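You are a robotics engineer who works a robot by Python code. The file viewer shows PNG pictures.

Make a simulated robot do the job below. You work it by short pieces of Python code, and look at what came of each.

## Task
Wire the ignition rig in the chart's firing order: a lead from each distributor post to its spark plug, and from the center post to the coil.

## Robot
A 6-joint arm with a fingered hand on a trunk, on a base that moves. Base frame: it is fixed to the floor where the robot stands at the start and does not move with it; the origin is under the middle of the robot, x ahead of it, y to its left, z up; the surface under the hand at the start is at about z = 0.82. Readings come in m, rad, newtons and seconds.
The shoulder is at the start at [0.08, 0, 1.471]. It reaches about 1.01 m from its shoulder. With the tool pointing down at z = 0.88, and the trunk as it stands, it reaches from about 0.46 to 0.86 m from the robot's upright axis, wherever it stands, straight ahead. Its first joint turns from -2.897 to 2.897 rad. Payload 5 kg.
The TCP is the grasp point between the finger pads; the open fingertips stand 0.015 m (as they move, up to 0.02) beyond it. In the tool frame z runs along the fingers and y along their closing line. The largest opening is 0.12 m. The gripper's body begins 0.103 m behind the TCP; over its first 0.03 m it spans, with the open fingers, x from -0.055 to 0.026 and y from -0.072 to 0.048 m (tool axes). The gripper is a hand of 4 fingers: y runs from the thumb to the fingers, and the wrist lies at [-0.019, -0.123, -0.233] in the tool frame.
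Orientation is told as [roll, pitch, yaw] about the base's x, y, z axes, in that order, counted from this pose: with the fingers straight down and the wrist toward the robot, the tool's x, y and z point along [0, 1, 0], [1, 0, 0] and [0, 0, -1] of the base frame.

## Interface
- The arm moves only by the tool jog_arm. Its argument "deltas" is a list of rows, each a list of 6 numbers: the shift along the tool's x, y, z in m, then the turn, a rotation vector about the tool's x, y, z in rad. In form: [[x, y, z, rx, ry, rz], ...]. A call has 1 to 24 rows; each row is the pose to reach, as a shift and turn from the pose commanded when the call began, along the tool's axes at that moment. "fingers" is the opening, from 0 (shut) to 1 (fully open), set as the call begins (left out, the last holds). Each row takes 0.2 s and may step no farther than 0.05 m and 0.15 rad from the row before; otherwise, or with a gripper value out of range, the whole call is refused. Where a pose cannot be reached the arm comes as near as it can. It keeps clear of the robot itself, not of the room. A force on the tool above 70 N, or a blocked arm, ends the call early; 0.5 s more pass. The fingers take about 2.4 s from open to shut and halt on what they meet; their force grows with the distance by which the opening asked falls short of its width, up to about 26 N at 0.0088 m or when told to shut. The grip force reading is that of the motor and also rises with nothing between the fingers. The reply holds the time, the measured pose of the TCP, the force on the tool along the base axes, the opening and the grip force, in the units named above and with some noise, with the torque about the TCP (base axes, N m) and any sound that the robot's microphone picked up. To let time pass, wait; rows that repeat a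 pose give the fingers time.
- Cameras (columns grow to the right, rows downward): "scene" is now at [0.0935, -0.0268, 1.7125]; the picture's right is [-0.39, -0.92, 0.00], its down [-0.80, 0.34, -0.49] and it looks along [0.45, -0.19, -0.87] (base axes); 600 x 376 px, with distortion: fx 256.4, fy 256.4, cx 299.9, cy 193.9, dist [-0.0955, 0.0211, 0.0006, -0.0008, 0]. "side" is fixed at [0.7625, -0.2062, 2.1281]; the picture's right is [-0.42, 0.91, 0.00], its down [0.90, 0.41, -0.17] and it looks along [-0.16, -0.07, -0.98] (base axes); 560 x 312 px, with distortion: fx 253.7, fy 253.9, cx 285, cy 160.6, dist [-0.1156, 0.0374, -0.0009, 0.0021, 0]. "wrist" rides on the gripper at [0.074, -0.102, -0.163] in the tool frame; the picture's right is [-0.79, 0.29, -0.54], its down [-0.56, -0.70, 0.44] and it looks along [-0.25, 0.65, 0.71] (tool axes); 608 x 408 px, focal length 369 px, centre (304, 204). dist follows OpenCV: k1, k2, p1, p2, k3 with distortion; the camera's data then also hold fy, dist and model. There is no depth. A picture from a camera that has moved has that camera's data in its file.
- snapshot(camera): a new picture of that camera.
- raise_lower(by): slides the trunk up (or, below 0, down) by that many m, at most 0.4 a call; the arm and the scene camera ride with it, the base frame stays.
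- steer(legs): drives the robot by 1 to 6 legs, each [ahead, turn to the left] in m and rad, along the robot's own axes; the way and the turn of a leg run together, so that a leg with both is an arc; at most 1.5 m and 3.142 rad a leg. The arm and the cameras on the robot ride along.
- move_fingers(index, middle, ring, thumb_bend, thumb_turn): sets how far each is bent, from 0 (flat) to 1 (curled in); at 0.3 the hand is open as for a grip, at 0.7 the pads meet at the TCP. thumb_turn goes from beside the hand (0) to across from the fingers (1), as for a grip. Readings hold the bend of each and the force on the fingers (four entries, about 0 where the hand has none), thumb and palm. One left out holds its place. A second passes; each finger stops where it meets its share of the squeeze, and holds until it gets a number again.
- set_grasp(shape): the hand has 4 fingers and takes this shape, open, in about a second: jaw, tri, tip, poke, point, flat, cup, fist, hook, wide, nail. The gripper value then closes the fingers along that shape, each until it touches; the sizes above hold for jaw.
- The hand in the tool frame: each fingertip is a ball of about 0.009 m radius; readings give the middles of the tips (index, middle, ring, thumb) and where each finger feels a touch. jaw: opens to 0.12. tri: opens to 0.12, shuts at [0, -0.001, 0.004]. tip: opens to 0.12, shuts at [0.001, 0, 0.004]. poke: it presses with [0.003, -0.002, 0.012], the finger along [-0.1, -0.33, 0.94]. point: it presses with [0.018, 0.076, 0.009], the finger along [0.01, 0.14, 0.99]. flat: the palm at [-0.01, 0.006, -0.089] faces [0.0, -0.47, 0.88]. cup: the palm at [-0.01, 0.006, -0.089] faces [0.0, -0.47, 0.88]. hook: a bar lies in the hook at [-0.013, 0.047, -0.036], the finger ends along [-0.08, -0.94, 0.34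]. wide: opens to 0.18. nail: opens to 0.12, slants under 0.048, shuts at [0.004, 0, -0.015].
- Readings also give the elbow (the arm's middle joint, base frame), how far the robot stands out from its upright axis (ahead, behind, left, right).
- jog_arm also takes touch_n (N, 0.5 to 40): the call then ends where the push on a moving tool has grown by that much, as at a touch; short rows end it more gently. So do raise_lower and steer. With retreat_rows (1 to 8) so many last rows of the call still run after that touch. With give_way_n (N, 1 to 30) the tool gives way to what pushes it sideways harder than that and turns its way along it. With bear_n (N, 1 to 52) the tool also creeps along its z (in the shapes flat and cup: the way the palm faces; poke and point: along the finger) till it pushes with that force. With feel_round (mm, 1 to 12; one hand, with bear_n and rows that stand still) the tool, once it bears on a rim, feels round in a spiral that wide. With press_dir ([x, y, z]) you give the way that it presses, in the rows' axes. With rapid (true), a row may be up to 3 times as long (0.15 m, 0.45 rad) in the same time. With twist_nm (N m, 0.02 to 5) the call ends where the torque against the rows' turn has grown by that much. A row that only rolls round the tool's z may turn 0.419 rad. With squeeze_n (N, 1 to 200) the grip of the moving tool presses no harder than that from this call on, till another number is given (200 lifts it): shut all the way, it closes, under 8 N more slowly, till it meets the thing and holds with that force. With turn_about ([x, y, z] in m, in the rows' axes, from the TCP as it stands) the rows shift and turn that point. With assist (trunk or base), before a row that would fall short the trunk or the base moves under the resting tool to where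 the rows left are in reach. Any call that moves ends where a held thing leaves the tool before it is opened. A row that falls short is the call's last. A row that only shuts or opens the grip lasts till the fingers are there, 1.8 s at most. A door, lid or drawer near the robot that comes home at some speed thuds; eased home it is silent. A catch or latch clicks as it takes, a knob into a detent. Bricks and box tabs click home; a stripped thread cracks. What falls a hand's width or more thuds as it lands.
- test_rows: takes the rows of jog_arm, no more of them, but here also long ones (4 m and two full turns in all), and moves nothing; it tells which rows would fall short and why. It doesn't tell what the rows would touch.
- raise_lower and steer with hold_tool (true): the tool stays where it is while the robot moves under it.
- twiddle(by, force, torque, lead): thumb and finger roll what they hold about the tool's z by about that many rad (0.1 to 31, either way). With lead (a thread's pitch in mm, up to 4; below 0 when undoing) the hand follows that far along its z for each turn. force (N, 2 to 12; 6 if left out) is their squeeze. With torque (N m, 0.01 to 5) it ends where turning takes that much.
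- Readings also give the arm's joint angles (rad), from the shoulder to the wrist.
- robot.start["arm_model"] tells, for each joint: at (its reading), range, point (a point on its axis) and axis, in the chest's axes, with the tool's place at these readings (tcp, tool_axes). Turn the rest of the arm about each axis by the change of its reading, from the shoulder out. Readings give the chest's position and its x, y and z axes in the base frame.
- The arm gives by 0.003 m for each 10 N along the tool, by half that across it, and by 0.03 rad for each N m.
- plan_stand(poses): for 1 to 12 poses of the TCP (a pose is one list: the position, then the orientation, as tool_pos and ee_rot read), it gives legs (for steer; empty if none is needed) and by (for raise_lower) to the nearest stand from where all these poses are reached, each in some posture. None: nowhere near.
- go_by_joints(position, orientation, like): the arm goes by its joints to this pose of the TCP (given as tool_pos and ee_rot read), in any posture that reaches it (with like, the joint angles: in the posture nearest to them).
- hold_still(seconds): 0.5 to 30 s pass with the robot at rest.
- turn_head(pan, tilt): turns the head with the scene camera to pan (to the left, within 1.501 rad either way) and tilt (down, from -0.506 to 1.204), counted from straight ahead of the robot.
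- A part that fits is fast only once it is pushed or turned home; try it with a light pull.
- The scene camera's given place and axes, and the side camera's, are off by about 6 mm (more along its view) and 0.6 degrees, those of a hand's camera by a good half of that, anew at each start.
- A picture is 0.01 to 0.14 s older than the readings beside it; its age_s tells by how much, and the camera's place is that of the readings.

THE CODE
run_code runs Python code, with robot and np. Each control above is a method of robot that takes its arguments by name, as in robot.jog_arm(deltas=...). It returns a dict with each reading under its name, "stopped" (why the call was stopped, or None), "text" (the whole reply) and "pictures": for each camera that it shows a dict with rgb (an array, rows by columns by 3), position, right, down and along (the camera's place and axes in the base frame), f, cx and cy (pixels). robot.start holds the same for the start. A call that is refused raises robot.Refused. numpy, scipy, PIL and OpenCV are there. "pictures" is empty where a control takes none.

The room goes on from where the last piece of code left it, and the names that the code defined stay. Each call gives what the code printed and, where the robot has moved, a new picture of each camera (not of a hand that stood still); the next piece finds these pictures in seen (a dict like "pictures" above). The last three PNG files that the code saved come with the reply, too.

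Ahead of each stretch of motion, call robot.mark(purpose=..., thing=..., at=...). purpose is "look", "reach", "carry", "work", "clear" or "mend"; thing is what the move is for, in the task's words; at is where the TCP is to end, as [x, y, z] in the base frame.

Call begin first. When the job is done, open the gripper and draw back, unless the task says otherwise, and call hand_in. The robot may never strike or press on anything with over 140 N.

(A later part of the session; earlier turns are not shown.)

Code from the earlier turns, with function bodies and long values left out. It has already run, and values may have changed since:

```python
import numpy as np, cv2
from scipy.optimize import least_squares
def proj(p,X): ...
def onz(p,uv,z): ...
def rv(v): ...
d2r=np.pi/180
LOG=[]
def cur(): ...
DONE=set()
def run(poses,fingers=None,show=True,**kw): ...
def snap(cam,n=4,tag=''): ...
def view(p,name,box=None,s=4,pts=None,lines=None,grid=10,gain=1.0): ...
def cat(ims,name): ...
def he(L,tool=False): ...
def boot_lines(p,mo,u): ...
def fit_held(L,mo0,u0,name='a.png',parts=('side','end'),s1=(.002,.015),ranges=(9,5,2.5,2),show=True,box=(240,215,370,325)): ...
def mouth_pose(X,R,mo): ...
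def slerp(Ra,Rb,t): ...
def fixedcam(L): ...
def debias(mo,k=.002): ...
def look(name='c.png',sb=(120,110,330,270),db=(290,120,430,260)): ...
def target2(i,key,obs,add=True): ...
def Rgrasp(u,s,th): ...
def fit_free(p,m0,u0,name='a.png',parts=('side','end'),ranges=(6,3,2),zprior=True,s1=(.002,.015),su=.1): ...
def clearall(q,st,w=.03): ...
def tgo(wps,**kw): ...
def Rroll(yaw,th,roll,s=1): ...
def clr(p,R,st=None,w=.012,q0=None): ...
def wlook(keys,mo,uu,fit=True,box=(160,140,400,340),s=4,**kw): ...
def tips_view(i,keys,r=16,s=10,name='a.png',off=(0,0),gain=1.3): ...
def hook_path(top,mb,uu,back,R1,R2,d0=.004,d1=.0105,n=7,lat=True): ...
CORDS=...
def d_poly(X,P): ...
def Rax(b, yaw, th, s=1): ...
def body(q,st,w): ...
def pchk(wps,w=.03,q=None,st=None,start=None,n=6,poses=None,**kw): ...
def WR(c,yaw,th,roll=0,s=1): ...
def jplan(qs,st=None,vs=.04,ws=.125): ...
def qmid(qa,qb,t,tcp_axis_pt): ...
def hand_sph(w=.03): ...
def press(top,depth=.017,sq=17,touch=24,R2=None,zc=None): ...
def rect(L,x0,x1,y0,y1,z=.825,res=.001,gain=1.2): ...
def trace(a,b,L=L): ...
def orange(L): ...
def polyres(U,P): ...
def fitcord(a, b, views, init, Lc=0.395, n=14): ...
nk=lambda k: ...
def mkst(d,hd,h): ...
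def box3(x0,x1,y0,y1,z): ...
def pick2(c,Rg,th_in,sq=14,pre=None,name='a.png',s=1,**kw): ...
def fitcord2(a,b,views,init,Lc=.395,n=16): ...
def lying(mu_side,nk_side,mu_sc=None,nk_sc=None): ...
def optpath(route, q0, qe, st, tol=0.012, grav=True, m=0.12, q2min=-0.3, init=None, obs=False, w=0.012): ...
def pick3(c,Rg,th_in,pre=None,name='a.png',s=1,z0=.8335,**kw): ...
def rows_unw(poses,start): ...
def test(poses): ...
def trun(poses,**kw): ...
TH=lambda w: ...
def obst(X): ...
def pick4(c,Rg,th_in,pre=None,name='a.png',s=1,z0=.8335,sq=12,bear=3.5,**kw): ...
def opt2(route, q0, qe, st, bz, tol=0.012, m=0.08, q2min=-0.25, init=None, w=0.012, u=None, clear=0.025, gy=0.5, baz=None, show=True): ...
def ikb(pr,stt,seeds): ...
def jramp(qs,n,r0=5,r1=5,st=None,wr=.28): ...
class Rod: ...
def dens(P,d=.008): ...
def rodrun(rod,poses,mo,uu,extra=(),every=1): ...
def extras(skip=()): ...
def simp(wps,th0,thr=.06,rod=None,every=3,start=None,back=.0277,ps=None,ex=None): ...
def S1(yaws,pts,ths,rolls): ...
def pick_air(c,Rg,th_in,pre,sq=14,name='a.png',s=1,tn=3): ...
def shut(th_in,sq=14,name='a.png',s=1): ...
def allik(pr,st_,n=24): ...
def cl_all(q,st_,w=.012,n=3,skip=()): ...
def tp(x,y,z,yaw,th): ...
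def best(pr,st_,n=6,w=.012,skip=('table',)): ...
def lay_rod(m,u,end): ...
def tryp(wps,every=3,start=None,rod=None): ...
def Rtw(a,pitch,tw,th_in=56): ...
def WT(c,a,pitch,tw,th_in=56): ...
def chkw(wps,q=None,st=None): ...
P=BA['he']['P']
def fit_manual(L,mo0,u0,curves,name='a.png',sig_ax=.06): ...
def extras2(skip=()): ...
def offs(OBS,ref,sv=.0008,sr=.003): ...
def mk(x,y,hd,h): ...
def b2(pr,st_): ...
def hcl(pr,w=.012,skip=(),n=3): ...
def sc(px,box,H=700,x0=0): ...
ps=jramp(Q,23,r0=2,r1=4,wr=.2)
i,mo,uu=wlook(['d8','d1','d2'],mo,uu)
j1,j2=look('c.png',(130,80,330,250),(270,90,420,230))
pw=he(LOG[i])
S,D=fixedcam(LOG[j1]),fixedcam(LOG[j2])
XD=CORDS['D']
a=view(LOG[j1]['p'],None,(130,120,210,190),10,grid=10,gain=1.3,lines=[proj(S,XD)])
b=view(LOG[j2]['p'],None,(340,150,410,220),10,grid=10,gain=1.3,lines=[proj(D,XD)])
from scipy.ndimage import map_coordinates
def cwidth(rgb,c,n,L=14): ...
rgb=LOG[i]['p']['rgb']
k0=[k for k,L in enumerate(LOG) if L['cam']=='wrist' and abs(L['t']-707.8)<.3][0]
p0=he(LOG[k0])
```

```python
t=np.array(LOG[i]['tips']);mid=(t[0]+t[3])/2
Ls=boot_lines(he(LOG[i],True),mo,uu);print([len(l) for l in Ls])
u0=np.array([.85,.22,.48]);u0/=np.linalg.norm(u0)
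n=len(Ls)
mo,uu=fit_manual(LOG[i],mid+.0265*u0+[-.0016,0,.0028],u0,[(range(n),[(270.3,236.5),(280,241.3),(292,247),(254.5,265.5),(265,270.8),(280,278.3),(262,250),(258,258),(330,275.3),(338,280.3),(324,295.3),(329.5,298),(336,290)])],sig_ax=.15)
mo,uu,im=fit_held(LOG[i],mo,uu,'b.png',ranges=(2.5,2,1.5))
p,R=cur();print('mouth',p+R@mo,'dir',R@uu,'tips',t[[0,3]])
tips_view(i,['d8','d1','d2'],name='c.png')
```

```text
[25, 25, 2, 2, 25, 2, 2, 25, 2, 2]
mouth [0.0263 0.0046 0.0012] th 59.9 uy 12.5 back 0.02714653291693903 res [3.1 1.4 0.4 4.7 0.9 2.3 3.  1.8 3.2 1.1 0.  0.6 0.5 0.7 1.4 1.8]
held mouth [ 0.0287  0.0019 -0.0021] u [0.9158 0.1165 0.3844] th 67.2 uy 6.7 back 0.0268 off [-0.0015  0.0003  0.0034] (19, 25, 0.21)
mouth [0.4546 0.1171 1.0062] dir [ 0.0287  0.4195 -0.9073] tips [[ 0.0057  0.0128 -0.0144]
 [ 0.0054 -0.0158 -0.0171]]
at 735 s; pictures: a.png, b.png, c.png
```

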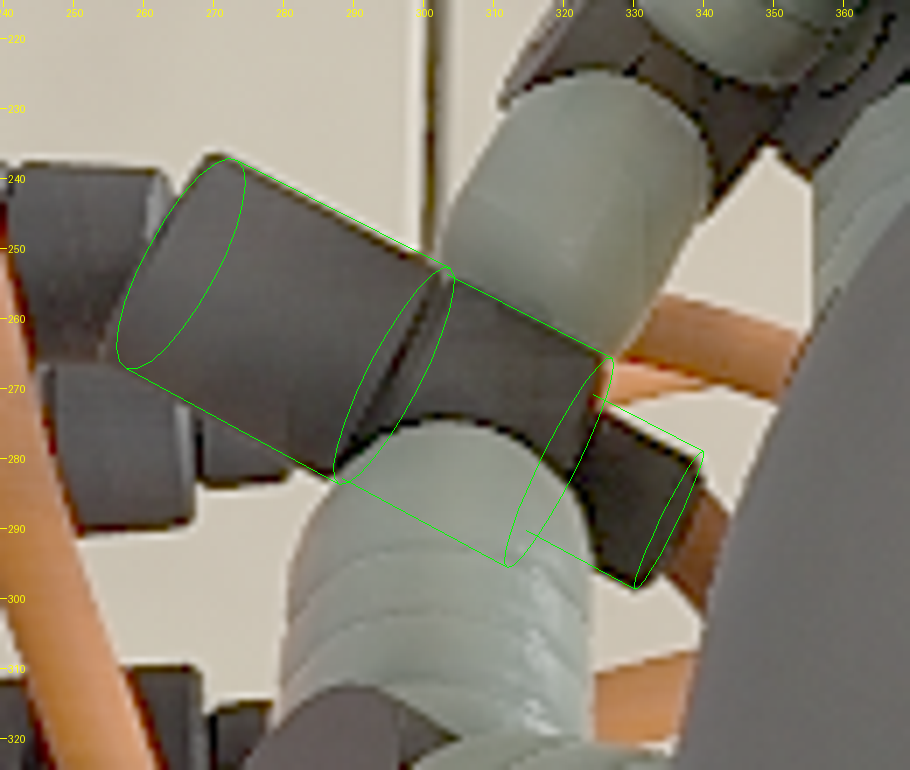

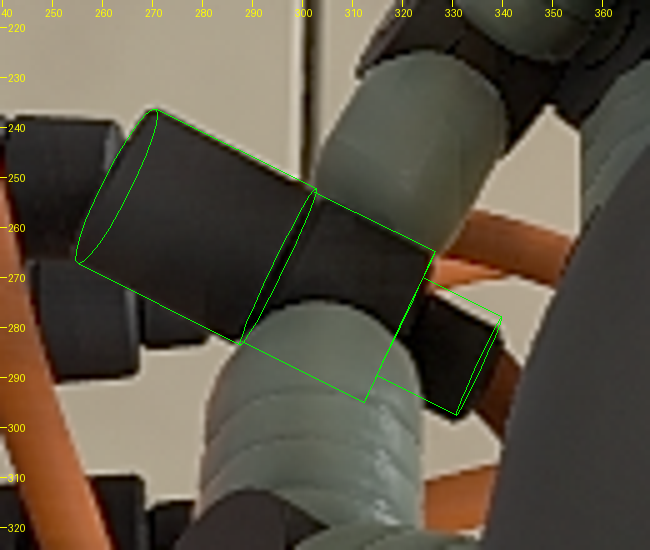

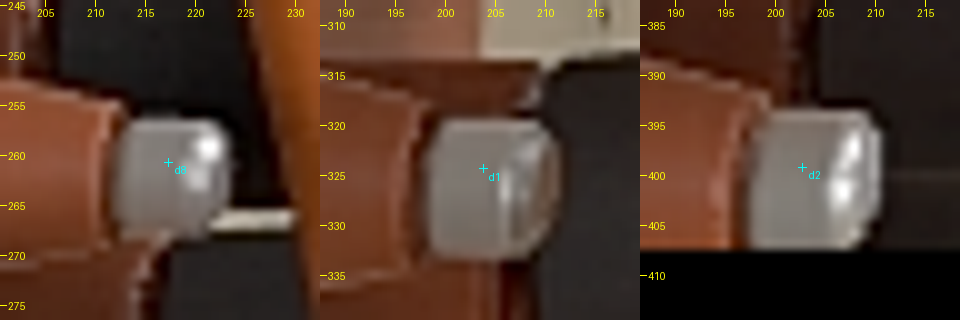

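```python
top=target2(i,'d8',{'d8':(217.6,262.4),'d1':(204.7,326.4),'d2':(203.8,400.6)})
p,R=cur();mb=debias(mo,.0012);b=R@uu;ax=np.cross(b,[0,0,-1]);al=np.arcsin(np.linalg.norm(ax));ax/=np.linalg.norm(ax)
print(top,al/d2r,ax)
for dz in (0,-8,8):
    R1=rv([0,0,dz*d2r])@rv(ax*(al-14*d2r))@R;R2=rv([0,0,dz*d2r])@rv(ax*(al-3*d2r))@R
    A,B=hook_path(top,mb,uu,.0268,R1,R2,n=4)
    X=np.array([1,0,0.]);Z=np.array([0,0,1.]);f=np.array([0,-1,0.])
    A0=[mouth_pose(top-X*.006+Z*.014+f*-.002,slerp(R,R1,.5),mb),mouth_pose(top-X*.009+Z*.008+f*.001,R1,mb),mouth_pose(top-X*.008+Z*.0035+f*.0015,R1,mb),mouth_pose(top-X*.004+Z*.003+f*.0015,R1,mb),mouth_pose(top+Z*.003+f*.0012,R1,mb)]
    pchk(None,poses=A0+A[2:]+B,w=.012)
```

```text
pnp res 0.2 shift [ 0.0007 -0.0008  0.    ]
[0.456  0.1111 0.9849] 24.862593984107107 [-0.9977  0.0684  0.    ]
tilt 14 az -94
rows 12 bad [] marg 0.9 jump 0.07 q2min 0.26 [('cD', (-3, 24, 11)), ('d8', (8, 24, 11)), ('d4', (10, 24, 11)), ('d1', (13, 19, 10)), ('cI', (15, 24, 6)), ('dc', (23, 25, 7))] qend [-0.31  0.35  1.5  -0.85 -0.97 -0.48]
tilt 14 az -102
rows 12 bad [] marg 0.92 jump 0.11 q2min 0.29 [('cD', (-3, 24, 11)), ('d8', (8, 24, 11)), ('d4', (8, 24, 11)), ('d1', (14, 19, 7)), ('cI', (14, 22, 4)), ('cB', (21, 22, 4))] qend [-0.35  0.41  1.4  -0.98 -1.08 -0.32]
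tilt 14 az -86
rows 12 bad [] marg 0.86 jump 0.17 q2min 0.23 [('cD', (-3, 24, 11)), ('d8', (8, 24, 11)), ('d4', (11, 24, 8)), ('d1', (13, 19, 11)), ('cI', (16, 24, 7)), ('dc', (20, 25, 7))] qend [-0.27  0.29  1.58 -0.69 -0.87 -0.66]
at 735 s; pictures: none, as the robot has not moved
```

```python
R1=rv(ax*(al-14*d2r))@R;R2=rv(ax*(al-3*d2r))@R
A0=[mouth_pose(top-X*.006+Z*.014+f*-.002,slerp(R,R1,.5),mb),mouth_pose(top-X*.009+Z*.008+f*.001,R1,mb),mouth_pose(top-X*.008+Z*.004+f*.0015,R1,mb),mouth_pose(top-X*.004+Z*.0035+f*.0015,R1,mb),mouth_pose(top+Z*.0035+f*.0012,R1,mb)]
robot.mark(purpose='work',thing='boot onto distributor post 8',at=mouth_pose(top-Z*.014,R2,mb)[0].tolist())
r=trun(A0,touch_n=5)
i,mo,uu=wlook(['d8','d1'],mo,uu,ranges=(5,3,2))
p,R=cur();print('mouth-top',p+R@debias(mo,.0012)-top,'dir',R@uu)
```

```text
t 737.3 stop None p [0.4676, 0.0983, 1.0114] e [-1.064, -0.106, 1.058] F [0.7, 0.3, -1.0] w 0.0091 g 24.2 q [-0.276, 0.29, 0.0, 1.607, -0.789, -0.899, -0.377] h 1.4336
   | touch: [[0.0049, 0.0073, -0.0142], -, -, [0.0034, -0.0079, -0.0176]]
   | joints allow a turn about the tool's z of: [1.745, -2.269]
held mouth [ 0.0295 -0.0054 -0.0122] u [ 0.9881 -0.1436  0.0555] th 86.8 uy -8.3 back 0.0261 off [-0.0001 -0.      0.0024] (18, 25, 0.3)
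{'d8': (254.0, 245.6), 'd1': (233.1, 305.5)}
mouth-top [-0.0129 -0.0035  0.0062] dir [-0.3994  0.1692 -0.901 ]
at 738 s; pictures: scene, wrist, side, b.png, a.png
```

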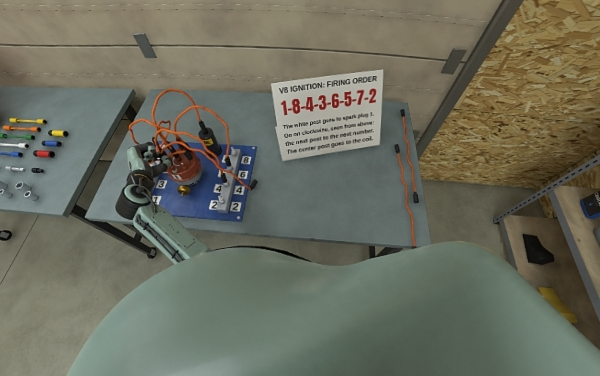

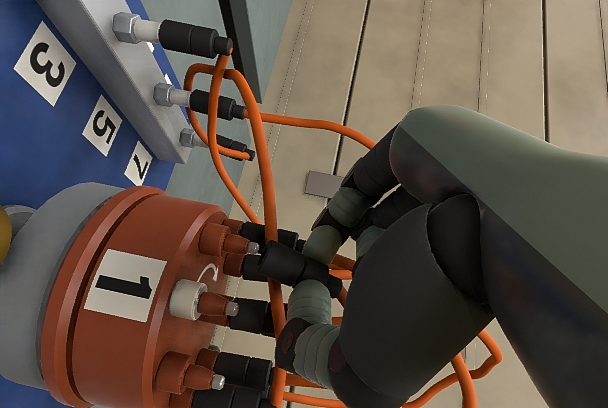

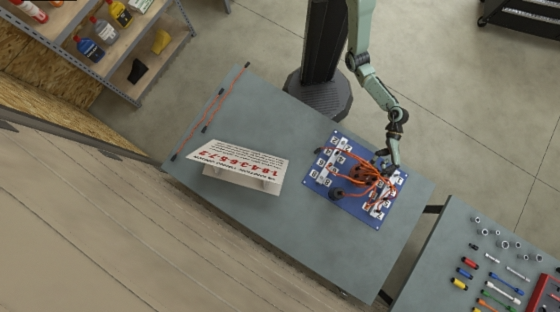

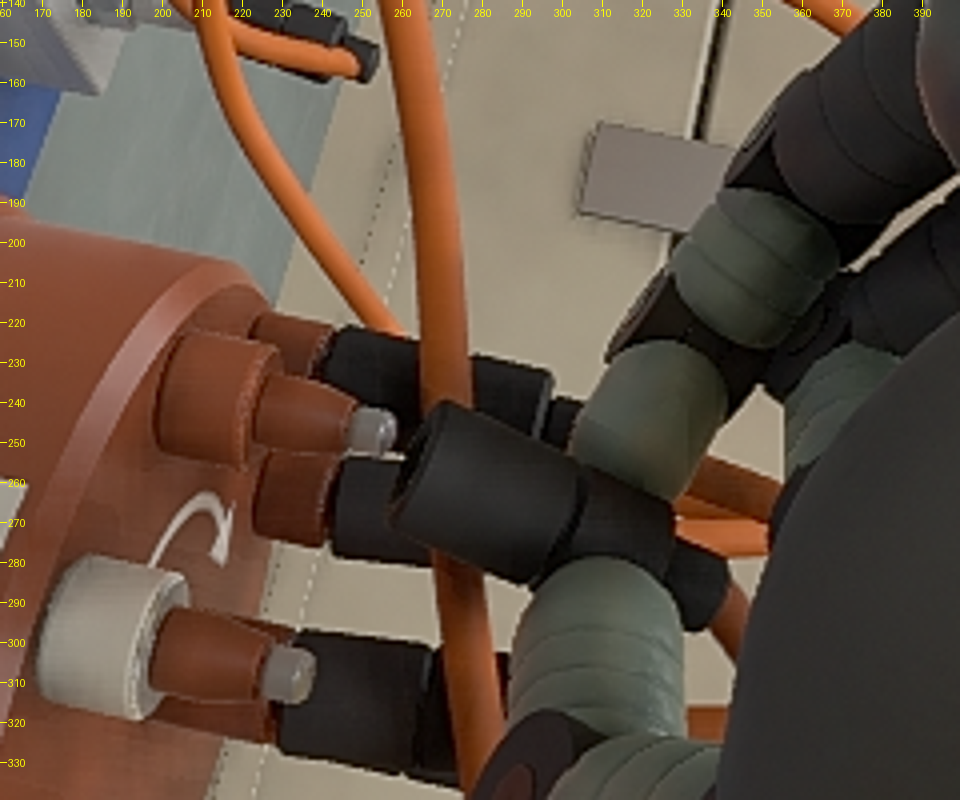

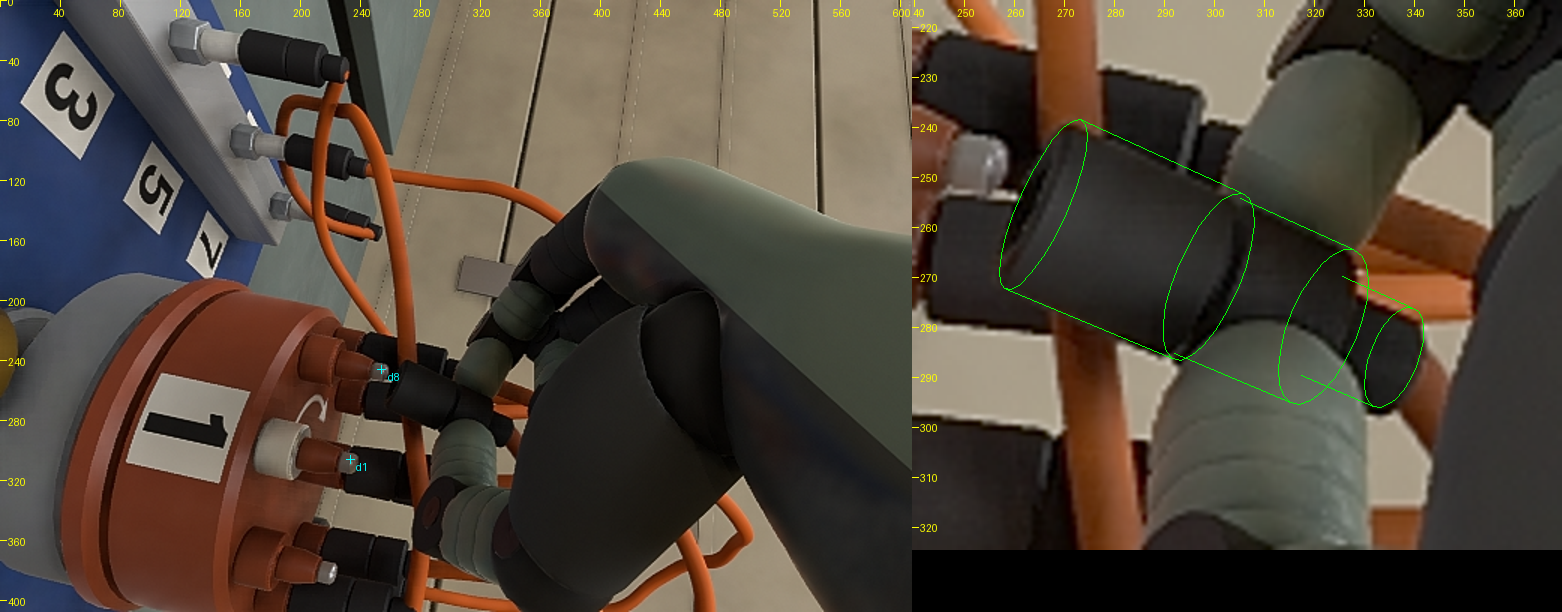

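```python
pw=he(LOG[i]);print(proj(pw,CORDS['D'][2:9]).round(0))
view(LOG[i]['p'],'b.png',(240,225,350,305),10,grid=5,gain=2.4)
tips_view(i,['d8','d1','d2'],name='c.png')
```

```text
[[284. 333.]
 [279. 296.]
 [274. 257.]
 [272. 220.]
 [269. 185.]
 [263. 150.]
 [256. 117.]]
at 738 s; pictures: b.png, c.png
```

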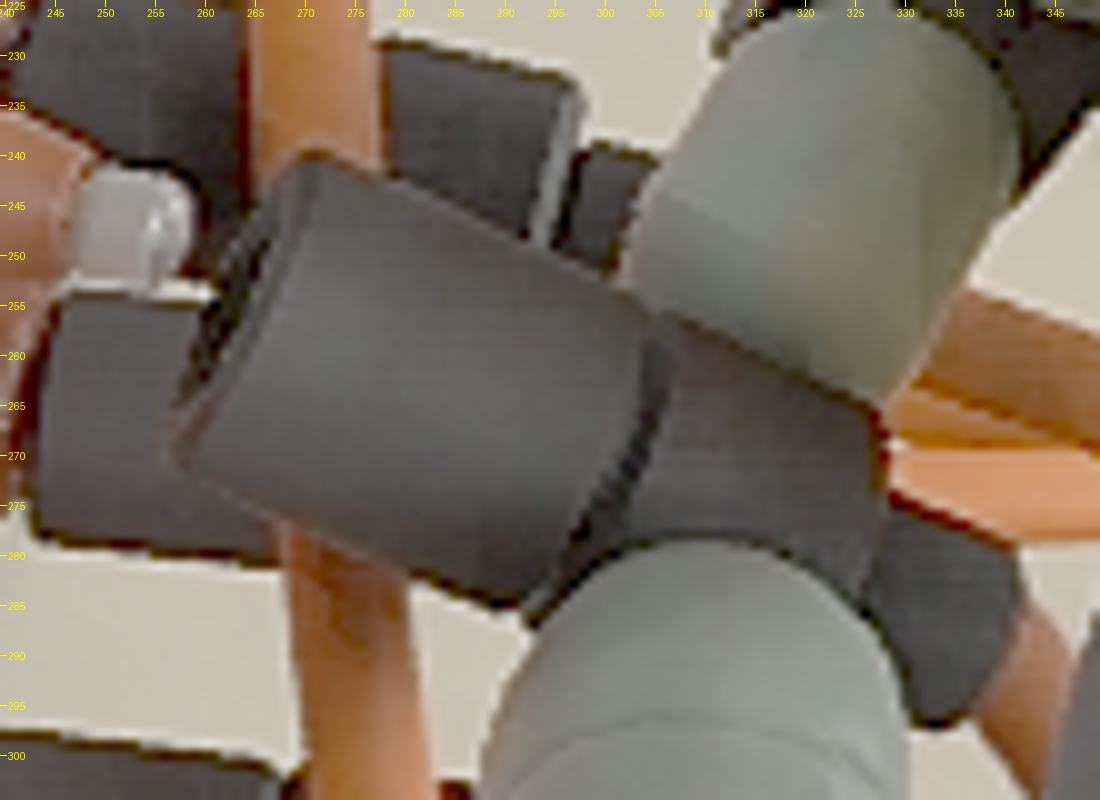

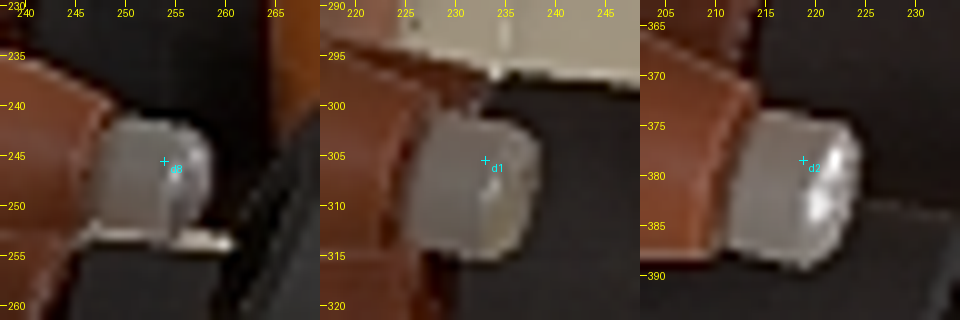

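```python
mo,uu=fit_manual(LOG[i],mo,uu,[([0],[(268.3,240),(262,249.5),(257.5,261),(255.8,267.5),(271.3,243),(269,251),(265,260.5),(259.5,269)]),([2,3],[(274,240.3),(285,245),(298,251),(263,274.3),(272,278),(283,282.3),(291,285.6)]),([1],[(304.5,262),(302,271),(298,277)]),([5,6],[(310,257),(324,263.5)]),([8,9],[(331,274.5),(339,278)])],sig_ax=.1)
top=target2(i,'d8',{'d8':(252.9,247.2),'d1':(231.7,308.1),'d2':(217.7,381.4)})
p,R=cur();mb=debias(mo,.0012);print(top,'mouth-top',p+R@mb-top,'dir',R@uu)
```

```text
mouth [ 0.0298 -0.0041 -0.0094] th 83.2 uy -5.4 back 0.02669641486350169 res [0.4 1.1 0.  0.3 0.4 0.1 0.7 0.4 1.6 0.7 0.6 0.3 0.8 2.  3.8 0.5 0.5 1.9 0.9 0.8 2.4 2.2 0.4 1.2 0.4]
pnp res 0.2 shift [-0.0009 -0.001  -0.0002]
[0.4543 0.111  0.9847] mouth-top [-0.0086 -0.0031  0.005 ] dir [-0.3272  0.1884 -0.926 ]
at 738 s; pictures: a.png
```

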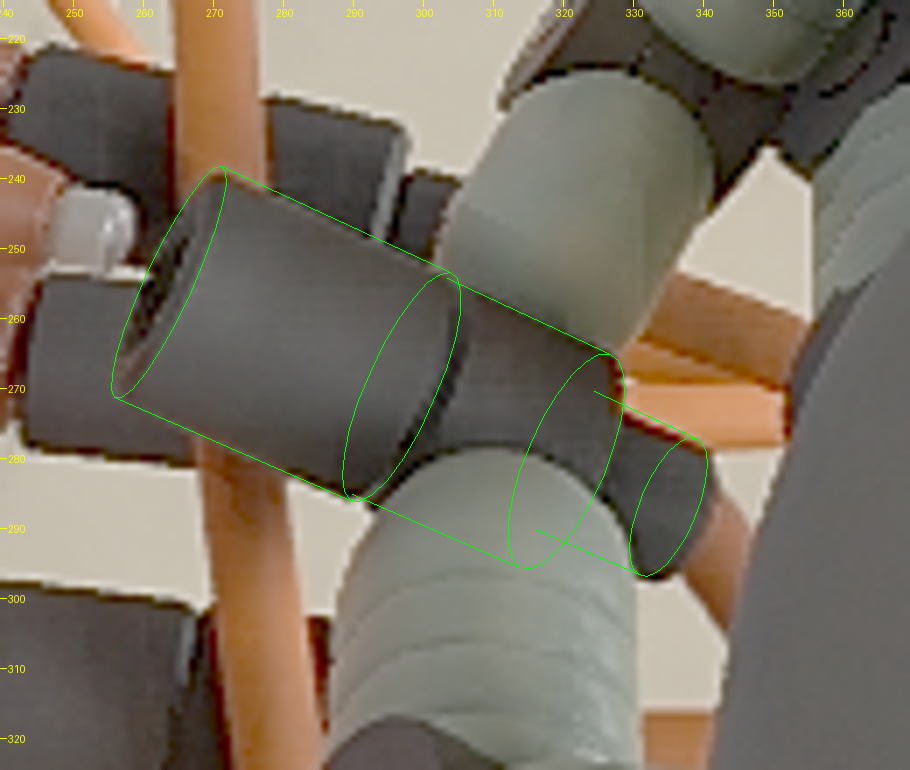

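```python
top=np.array([.4548,.111,.9847]);b=R@uu;f=-b*[1,1,0];f/=np.linalg.norm(f)
ax=np.cross(b,[0,0,-1]);al=np.arcsin(np.linalg.norm(ax));ax/=np.linalg.norm(ax)
R1=rv(ax*3*d2r)@R
m0=p+R@mb
A0=[mouth_pose(m0+(top+f*.002+Z*.0045-m0)*k+Z*h_,slerp(R,R1,k),mb) for k,h_ in ((.3,.0006),(.7,.0008),(1,0))]
pchk(None,poses=A0,w=.012)
r=trun(A0,touch_n=5)
i,mo,uu=wlook(['d8','d1'],mo,uu,ranges=(4,2.5,2),box=(220,205,350,305),s=8)
p,R=cur();print('mouth-top',p+R@debias(mo,.0012)-top,'dir',R@uu)
```

```text
rows 3 bad [] marg 0.97 jump 0.03 q2min 0.29 [('d4', (5, 24, 2)), ('cD', (5, 25, 2)), ('cI', (7, 24, 2)), ('dc', (17, 25, 2)), ('d1', (20, 3, 2)), ('cB', (20, 25, 2))] qend [-0.28  0.3   1.56 -0.86 -0.86 -0.35]
t 741.2 stop None p [0.4773, 0.1024, 1.0133] e [-1.117, -0.104, 1.062] F [0.3, -0.4, -0.1] w 0.009 g 23.8 q [-0.279, 0.305, 0.0, 1.56, -0.859, -0.86, -0.344] h 1.4336
   | touch: [[0.0052, 0.0076, -0.0146], -, -, [0.0024, -0.0103, -0.0159]]
   | joints allow a turn about the tool's z of: [1.571, -2.269]
held mouth [ 0.0311 -0.0059 -0.0158] u [ 0.993  -0.1183  0.0028] th 89.8 uy -6.8 back 0.0279 off [ 0.      0.0001 -0.0001] (19, 25, 0.21)
{'d8': (248.0, 249.5), 'd1': (224.6, 314.3)}
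mouth-top [-0.0048  0.0016  0.0071] dir [-0.3901  0.1891 -0.9012]
at 742 s; pictures: scene, wrist, side, b.png, a.png
```

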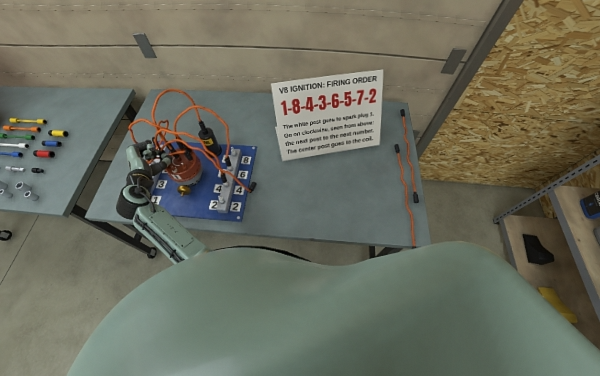

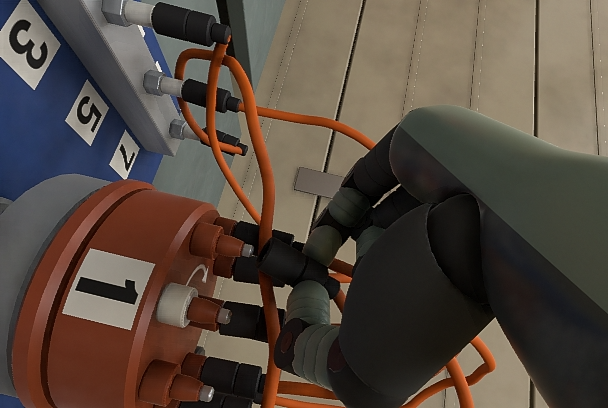

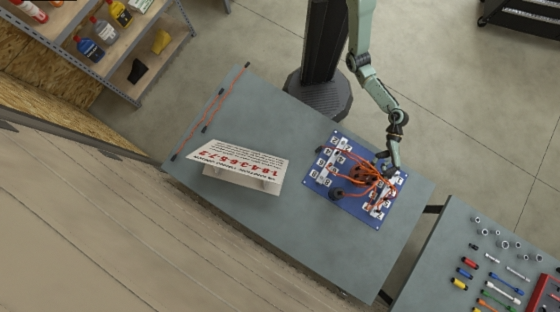

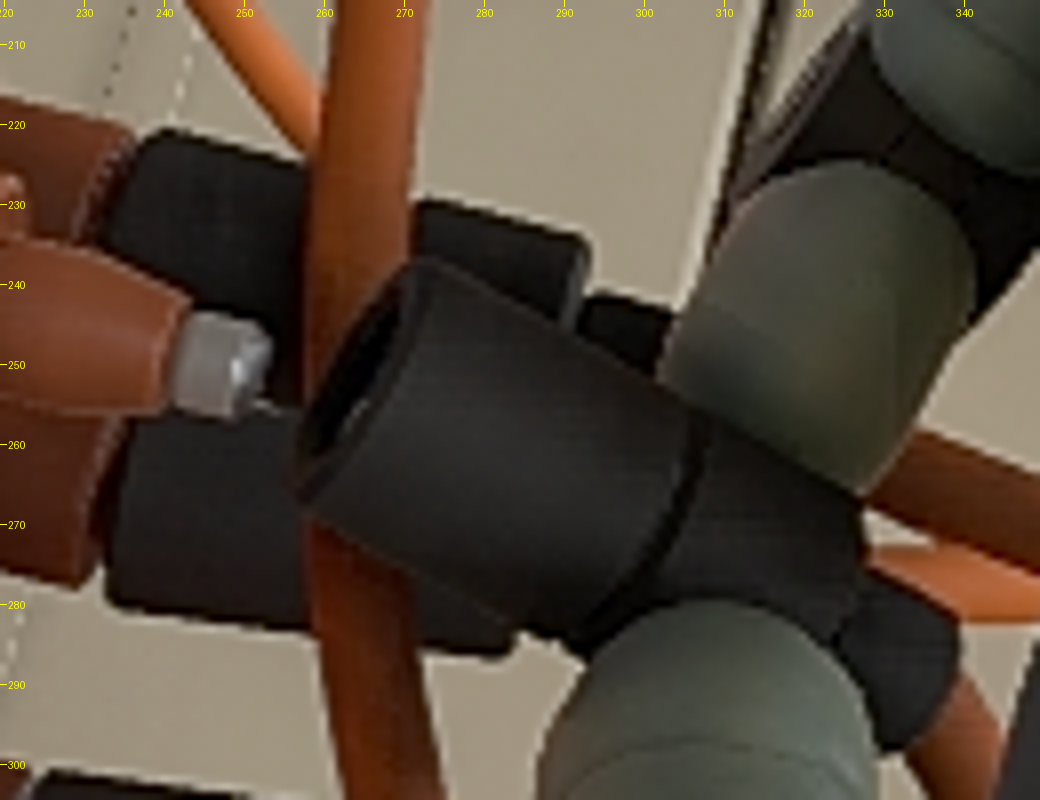

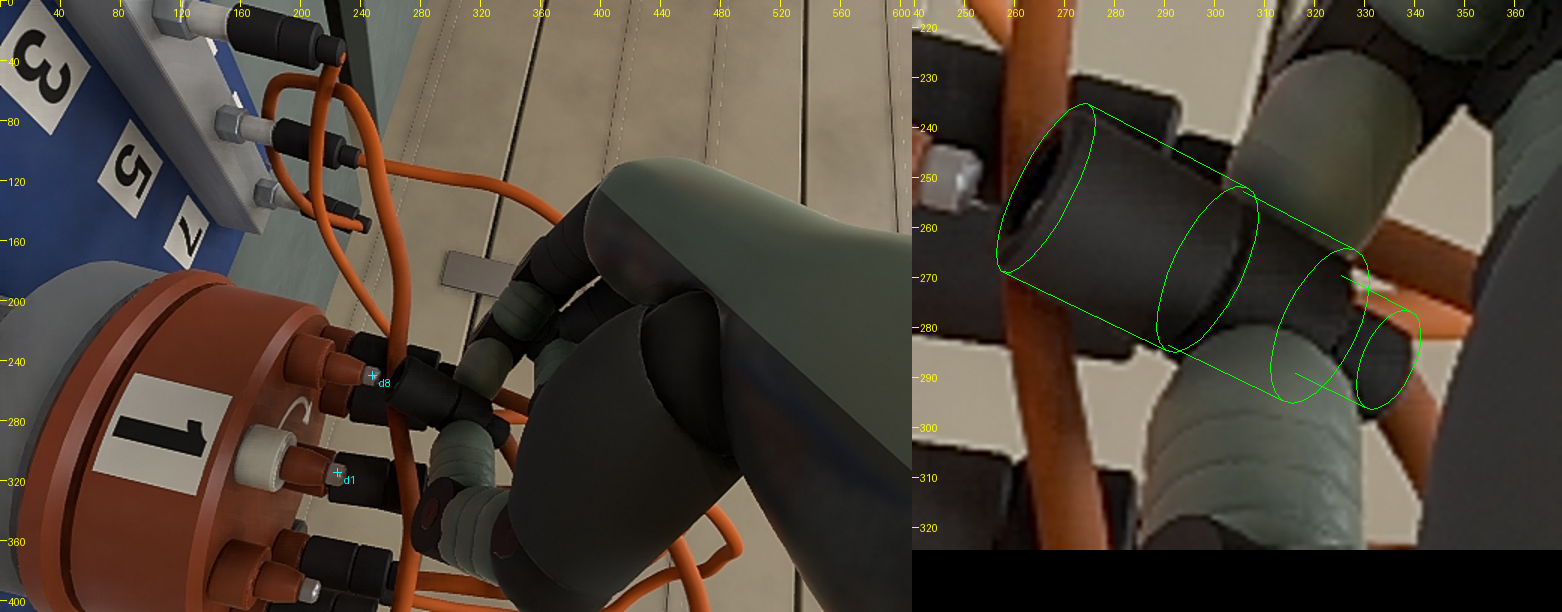

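```python
def fit_man2(L,mo0,u0,curves,name='a.png',sig_ax=.08,off=.0032,back=.0267,s=1):
    p=he(L,True);t=np.array(L['tips']);mid=(t[0]+t[3])/2;ax=(t[0]-t[3]);ax/=np.linalg.norm(ax)
    u0=np.array(u0)/np.linalg.norm(u0);e1=np.cross([0,1,0],u0);e1/=np.linalg.norm(e1);e2=np.cross(u0,e1)
    def f(x):
        u=u0+x[3]*e1+x[4]*e2;return np.array(x[:3]),u/np.linalg.norm(u)
    def res(x):
        mo_,u=f(x);Ls=boot_lines(p,mo_,u);c=mo_+u*((mid-mo_)@u);e=[]
        for idx,pts in curves:
            for uv in pts:
                e.append(min(float(d_poly(np.array([[uv[0],uv[1],0.]]),np.c_[np.array(Ls[j]),np.zeros(len(Ls[j]))])[0]) for j in idx)/.5)
        return np.r_[e,((c-mid)@ax-.0003)/.0006,((c-mid)@np.cross(u,ax)*s-off)/.0008,(u@ax)/sig_ax,((mo_-mid)@u-back)/.001]
    r_=least_squares(res,np.r_[mo0,0,0],x_scale=[.002]*3+[.1,.1],loss='soft_l1');mo_,u=f(r_.x)
    view(p,name,(240,215,370,325),7,lines=boot_lines(p,mo_,u),gain=2.4)
    print('mouth',mo_,'th',round(np.arctan2(u[0],u[2])/d2r,1),'uy',round(np.arcsin(u[1])/d2r,1),'back',(mo_-mid)@u,'res',r_.fun.round(1));return mo_,u
bb=lambda pts:[(220+x/8-.5,205+y/8-.5) for x,y in pts]
mo,uu=fit_man2(LOG[i],mo,uu,[([0],bb([(405,262),(345,335),(308,410),(296,480),(436,268),(418,340),(380,420),(320,498)])),([2,3],bb([(470,278),(560,326),(650,376),(340,532),(410,570),(520,632),(560,646)])),([1],bb([(703,440),(680,520),(630,590)])),([5,6],bb([(740,425),(840,485)])),([8,9],bb([(890,578),(945,606)]))])
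p,R=cur();mb=debias(mo,.0012);print('mouth-top',p+R@mb-top,'dir',R@uu)
t2=target2(i,'d8',{'d8':(246.8,250.0),'d1':(223.4,316.0)});print(t2)
tips_view(i,['d8','d1','d2'],name='c.png')
```

```text
mouth [ 0.0306 -0.0041 -0.0121] th 87.7 uy -3.4 back 0.027363564171521682 res [ 0.8  1.3  0.7  2.   1.   0.8  0.2  0.1  1.1  0.6  0.4  0.9  0.6  0.3  2.6  1.7  2.1  0.1  1.9  1.   1.6  1.1  0.2 -0.9  0.4  0.7]
mouth-top [-0.0008  0.0016  0.0062] dir [-0.3335  0.227  -0.915 ]
pnp res 0.2 shift [-0.0013 -0.0004 -0.0003]
[0.4539 0.1115 0.9846]
at 742 s; pictures: a.png, c.png
```

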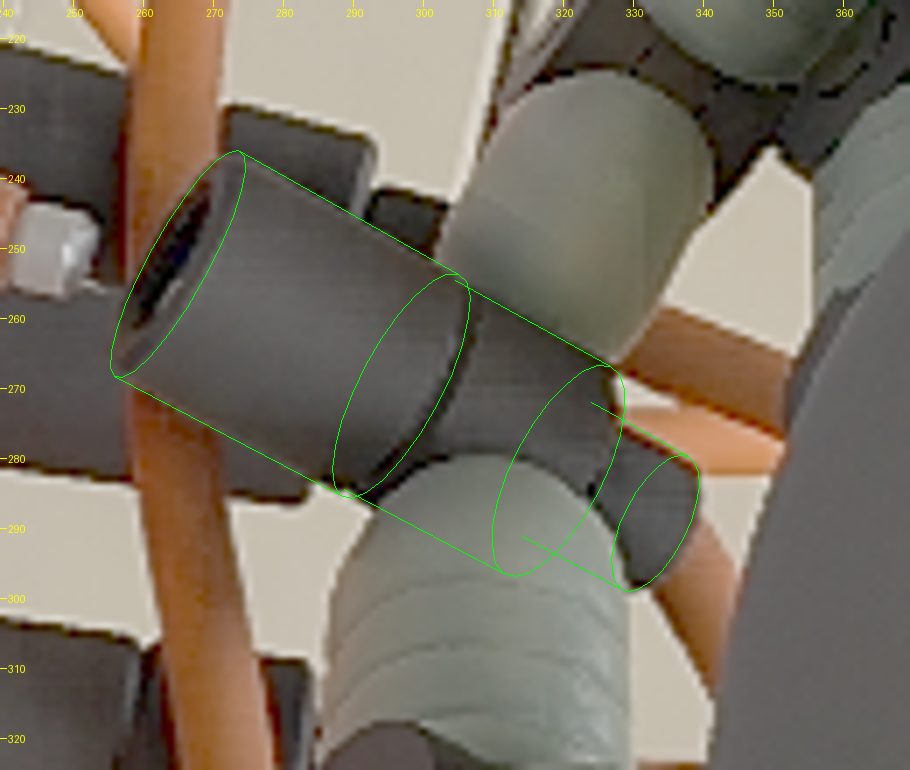

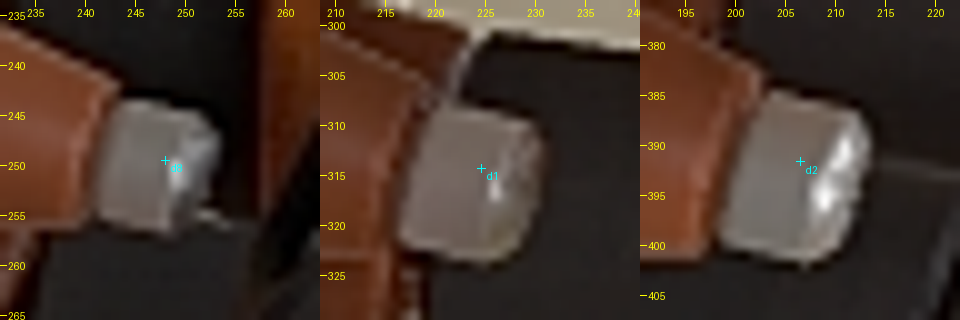

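```python
top=np.array([.4545,.1112,.9847]);b=R@uu
ax=np.cross(b,[0,0,-1]);al=np.arcsin(np.linalg.norm(ax));ax/=np.linalg.norm(ax)
R1=R;R2=rv(ax*8*d2r)@R
A,B=hook_path(top,mb,uu,.027,R1,R2,n=4)
pchk(None,poses=A[2:]+B,w=.012)
r=trun(A[2:]+B[:1],touch_n=6)
i,mo2,uu2=wlook(['d8','d1'],mo,uu,ranges=(4,2.5,2),box=(220,205,350,305),s=8)
```

```text
tilt 24 az -34
rows 7 bad [] marg 1.01 jump 0.06 q2min 0.29 [('cD', (-2, 25, 2)), ('d4', (2, 24, 2)), ('cI', (5, 24, 0)), ('d1', (8, 19, 6)), ('d8', (10, 24, 6)), ('dc', (14, 25, 0))] qend [-0.33  0.29  1.47 -1.1  -0.8  -0.2 ]
t 743.5 stop None p [0.4754, 0.1012, 1.0035] e [-1.158, -0.1, 1.065] F [-0.7, -1.0, 0.0] w 0.009 g 23.8 q [-0.288, 0.293, 0.0, 1.524, -0.934, -0.827, -0.293] h 1.4336
   | touch: [[0.0056, 0.0069, -0.0147], -, -, [0.0031, -0.0099, -0.016]]
   | joints allow a turn about the tool's z of: [1.396, -2.269]
held mouth [ 0.03    0.     -0.0056] u [0.9452 0.079  0.3168] th 71.5 uy 4.5 back 0.0286 off [-0.0004  0.0005  0.0011] (18, 25, 0.26)
{'d8': (270.0, 251.6), 'd1': (249.9, 316.2)}
at 744 s; pictures: scene, wrist, side, b.png, a.png
```

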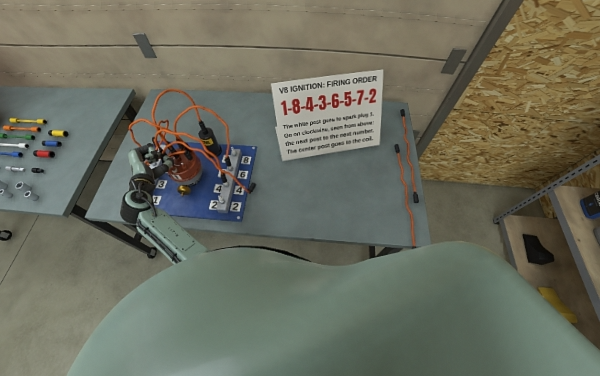

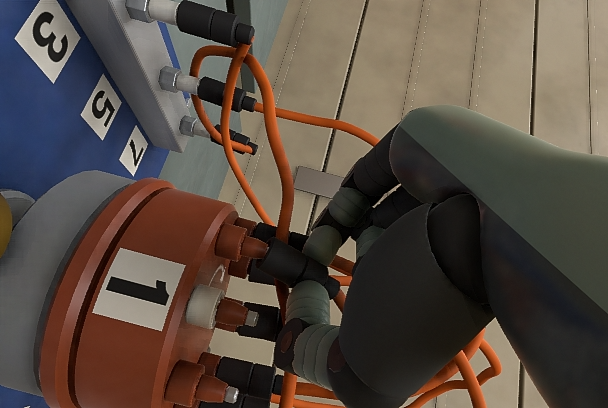

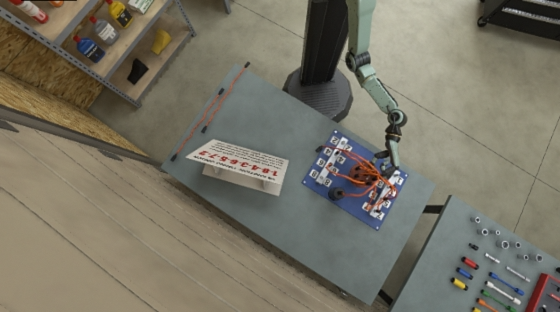

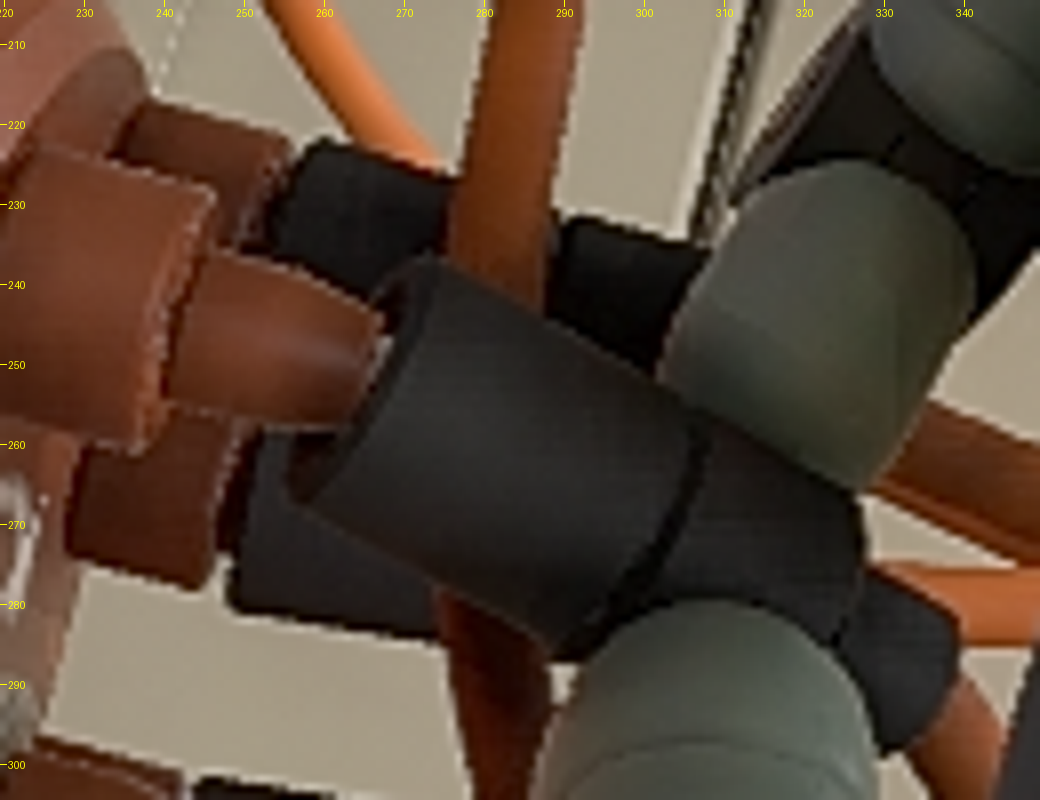

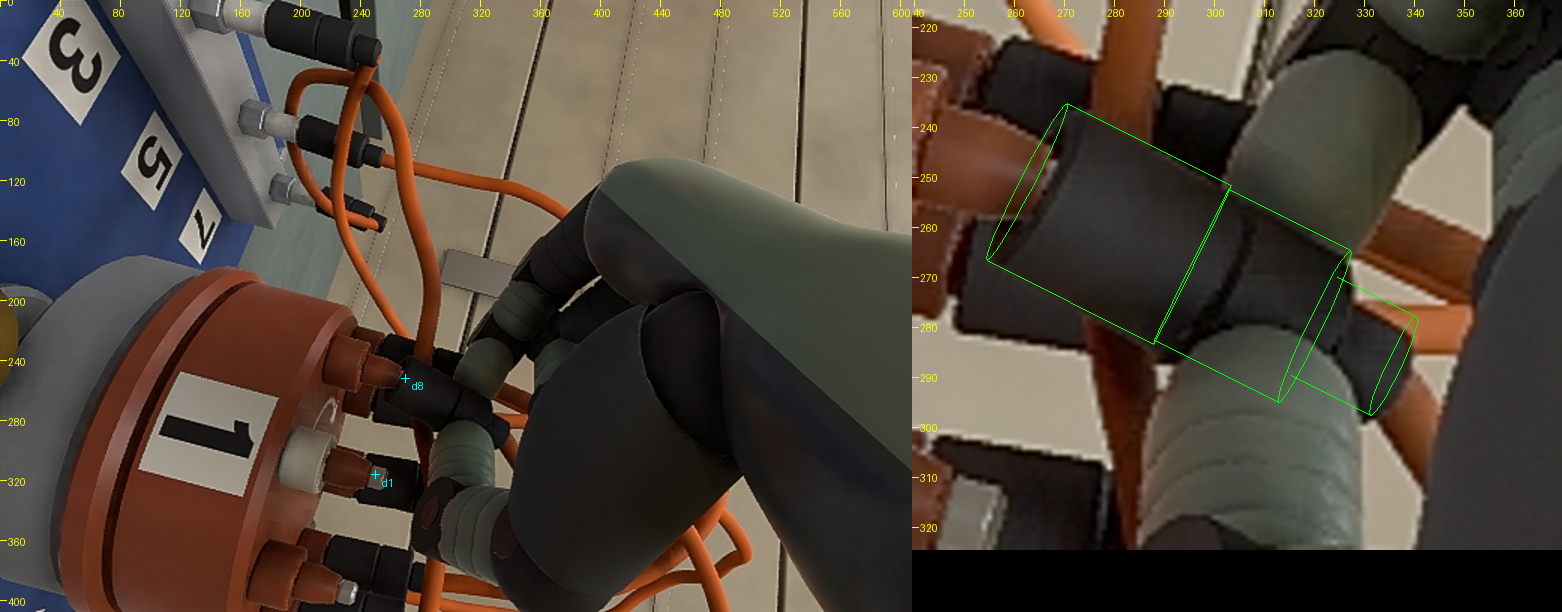

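```python
r=trun(B[1:],touch_n=9)
if not r['stopped']:
    r=press(top,depth=.014,sq=22)
print(r.get('heard'),[l for l in r['text'].split('\n') if 'heard' in l])
i=snap('wrist',2);view(LOG[i]['p'],'b.png',(200,190,360,330),6,gain=1.5)
p,R=cur();t=np.array(r['fingertips']);print('pinch-top',p+R@((t[0]+t[3])/2)-top)
```

```text
t 744.6 stop None p [0.472, 0.1077, 1.0017] e [-1.251, -0.095, 1.082] F [2.5, 0.1, 4.4] w 0.0085 g 24.1 q [-0.319, 0.286, 0.0, 1.473, -1.089, -0.791, -0.208] h 1.4336
   | touch: [[0.0077, 0.0074, -0.0151], -, -, [0.0035, -0.009, -0.0149]]
   | joints allow a turn about the tool's z of: [1.222, -2.094]
pinch-top [0.0021 0.0025 0.0163]
rows 7 bad [] marg 1.08 jump 0.01 q2min 0.28 [('cD', (-12, 24, 5)), ('d1', (-4, 19, 6)), ('d8', (0, 24, 6))] qend [-0.32  0.28  1.45 -1.12 -0.78 -0.17]
t 746.6 stop None p [0.4677, 0.1078, 0.9945] e [-1.257, -0.101, 1.078] F [2.7, 1.1, 15.7] w 0.0089 g 22.0 q [-0.323, 0.281, 0.0, 1.452, -1.129, -0.784, -0.161] h 1.4345
   | touch: [[0.0102, 0.0074, -0.0137], -, -, [0.0041, -0.0096, -0.0163]]
   | joints allow a turn about the tool's z of: [1.222, -2.094]
   | heard: snap
snap ['heard: snap']
pinch-top [-0.0018  0.0033  0.0082]
at 747 s; pictures: scene, wrist, side, b.png
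```

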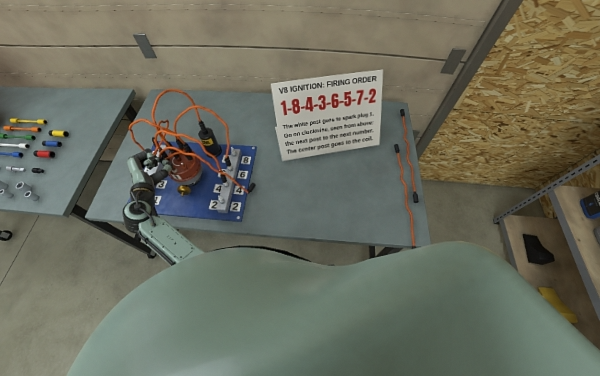

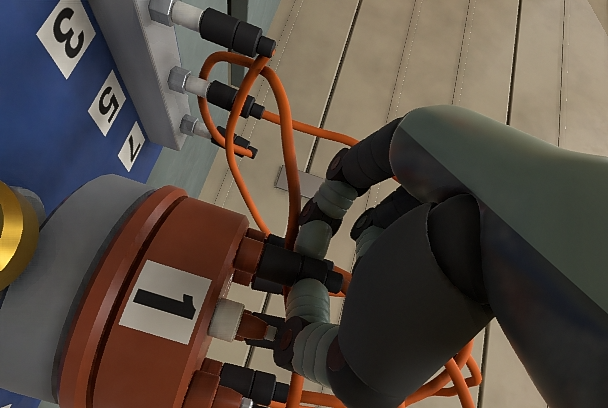

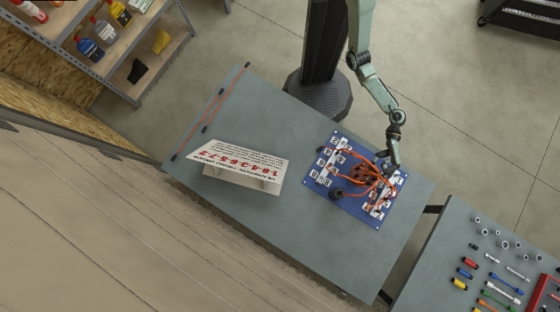

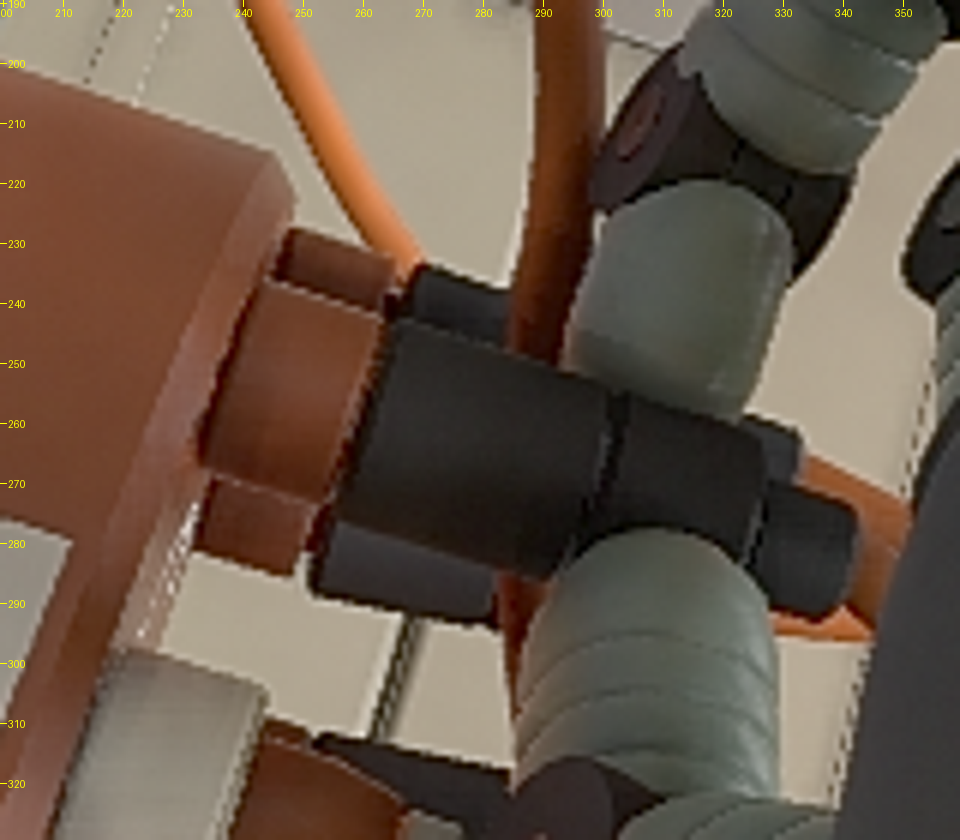

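```python
DONE.add('d8');p,R=cur()
print(R[:,2],R[:,0])
bk=np.array([-.88,.47,0]);
robot.mark(purpose='clear',thing='boot on distributor post 8',at=(p+bk*.05+Z*.02).tolist())
r=run([(p+Z*.003,R),(p+Z*.005,R),(p+Z*.007,R)],fingers=.18)
ps=[(p+bk*.006+Z*.009,R),(p+bk*.02+Z*.012,R),(p+bk*.036+Z*.016,R),(p+bk*.046+Z*.02,R)]
pchk(None,poses=ps,w=.022)
r=trun(ps)
j1,j2=look('c.png',(130,80,290,230),(290,120,420,230))
```

```text
[ 0.8527 -0.4226 -0.3071] [-0.2266  0.2305 -0.9463]
t 747.7 stop None p [0.4661, 0.1031, 0.9928] e [-1.255, -0.09, 1.075] F [0.1, 0.5, 2.2] w 0.0231 g 0.0 q [-0.323, 0.276, 0.0, 1.466, -1.112, -0.796, -0.185] h 1.4335
   | touch: [-, -, -, [0.0112, -0.0324, -0.015]]
   | joints allow a turn about the tool's z of: [1.222, -2.094]
rows 4 bad [] marg 1.03 jump 0.03 q2min 0.27 [('d8', (3, 24, 0)), ('cD', (5, 24, 0)), ('d1', (11, 19, 0)), ('d4', (16, 24, 0)), ('cI', (21, 24, 0)), ('dc', (34, 25, 0))] qend [-0.42  0.27  1.53 -1.13 -0.9  -0.19]
t 749.1 stop None p [0.4295, 0.1327, 1.0122] e [-1.257, -0.1, 1.076] F [0.8, 0.0, -0.2] w 0.0232 g 0.0 q [-0.419, 0.278, 0.0, 1.513, -1.136, -0.895, -0.18] h 1.4336
   | joints allow a turn about the tool's z of: [1.396, -2.269]
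at 749 s; pictures: scene, wrist, side, c.png
```

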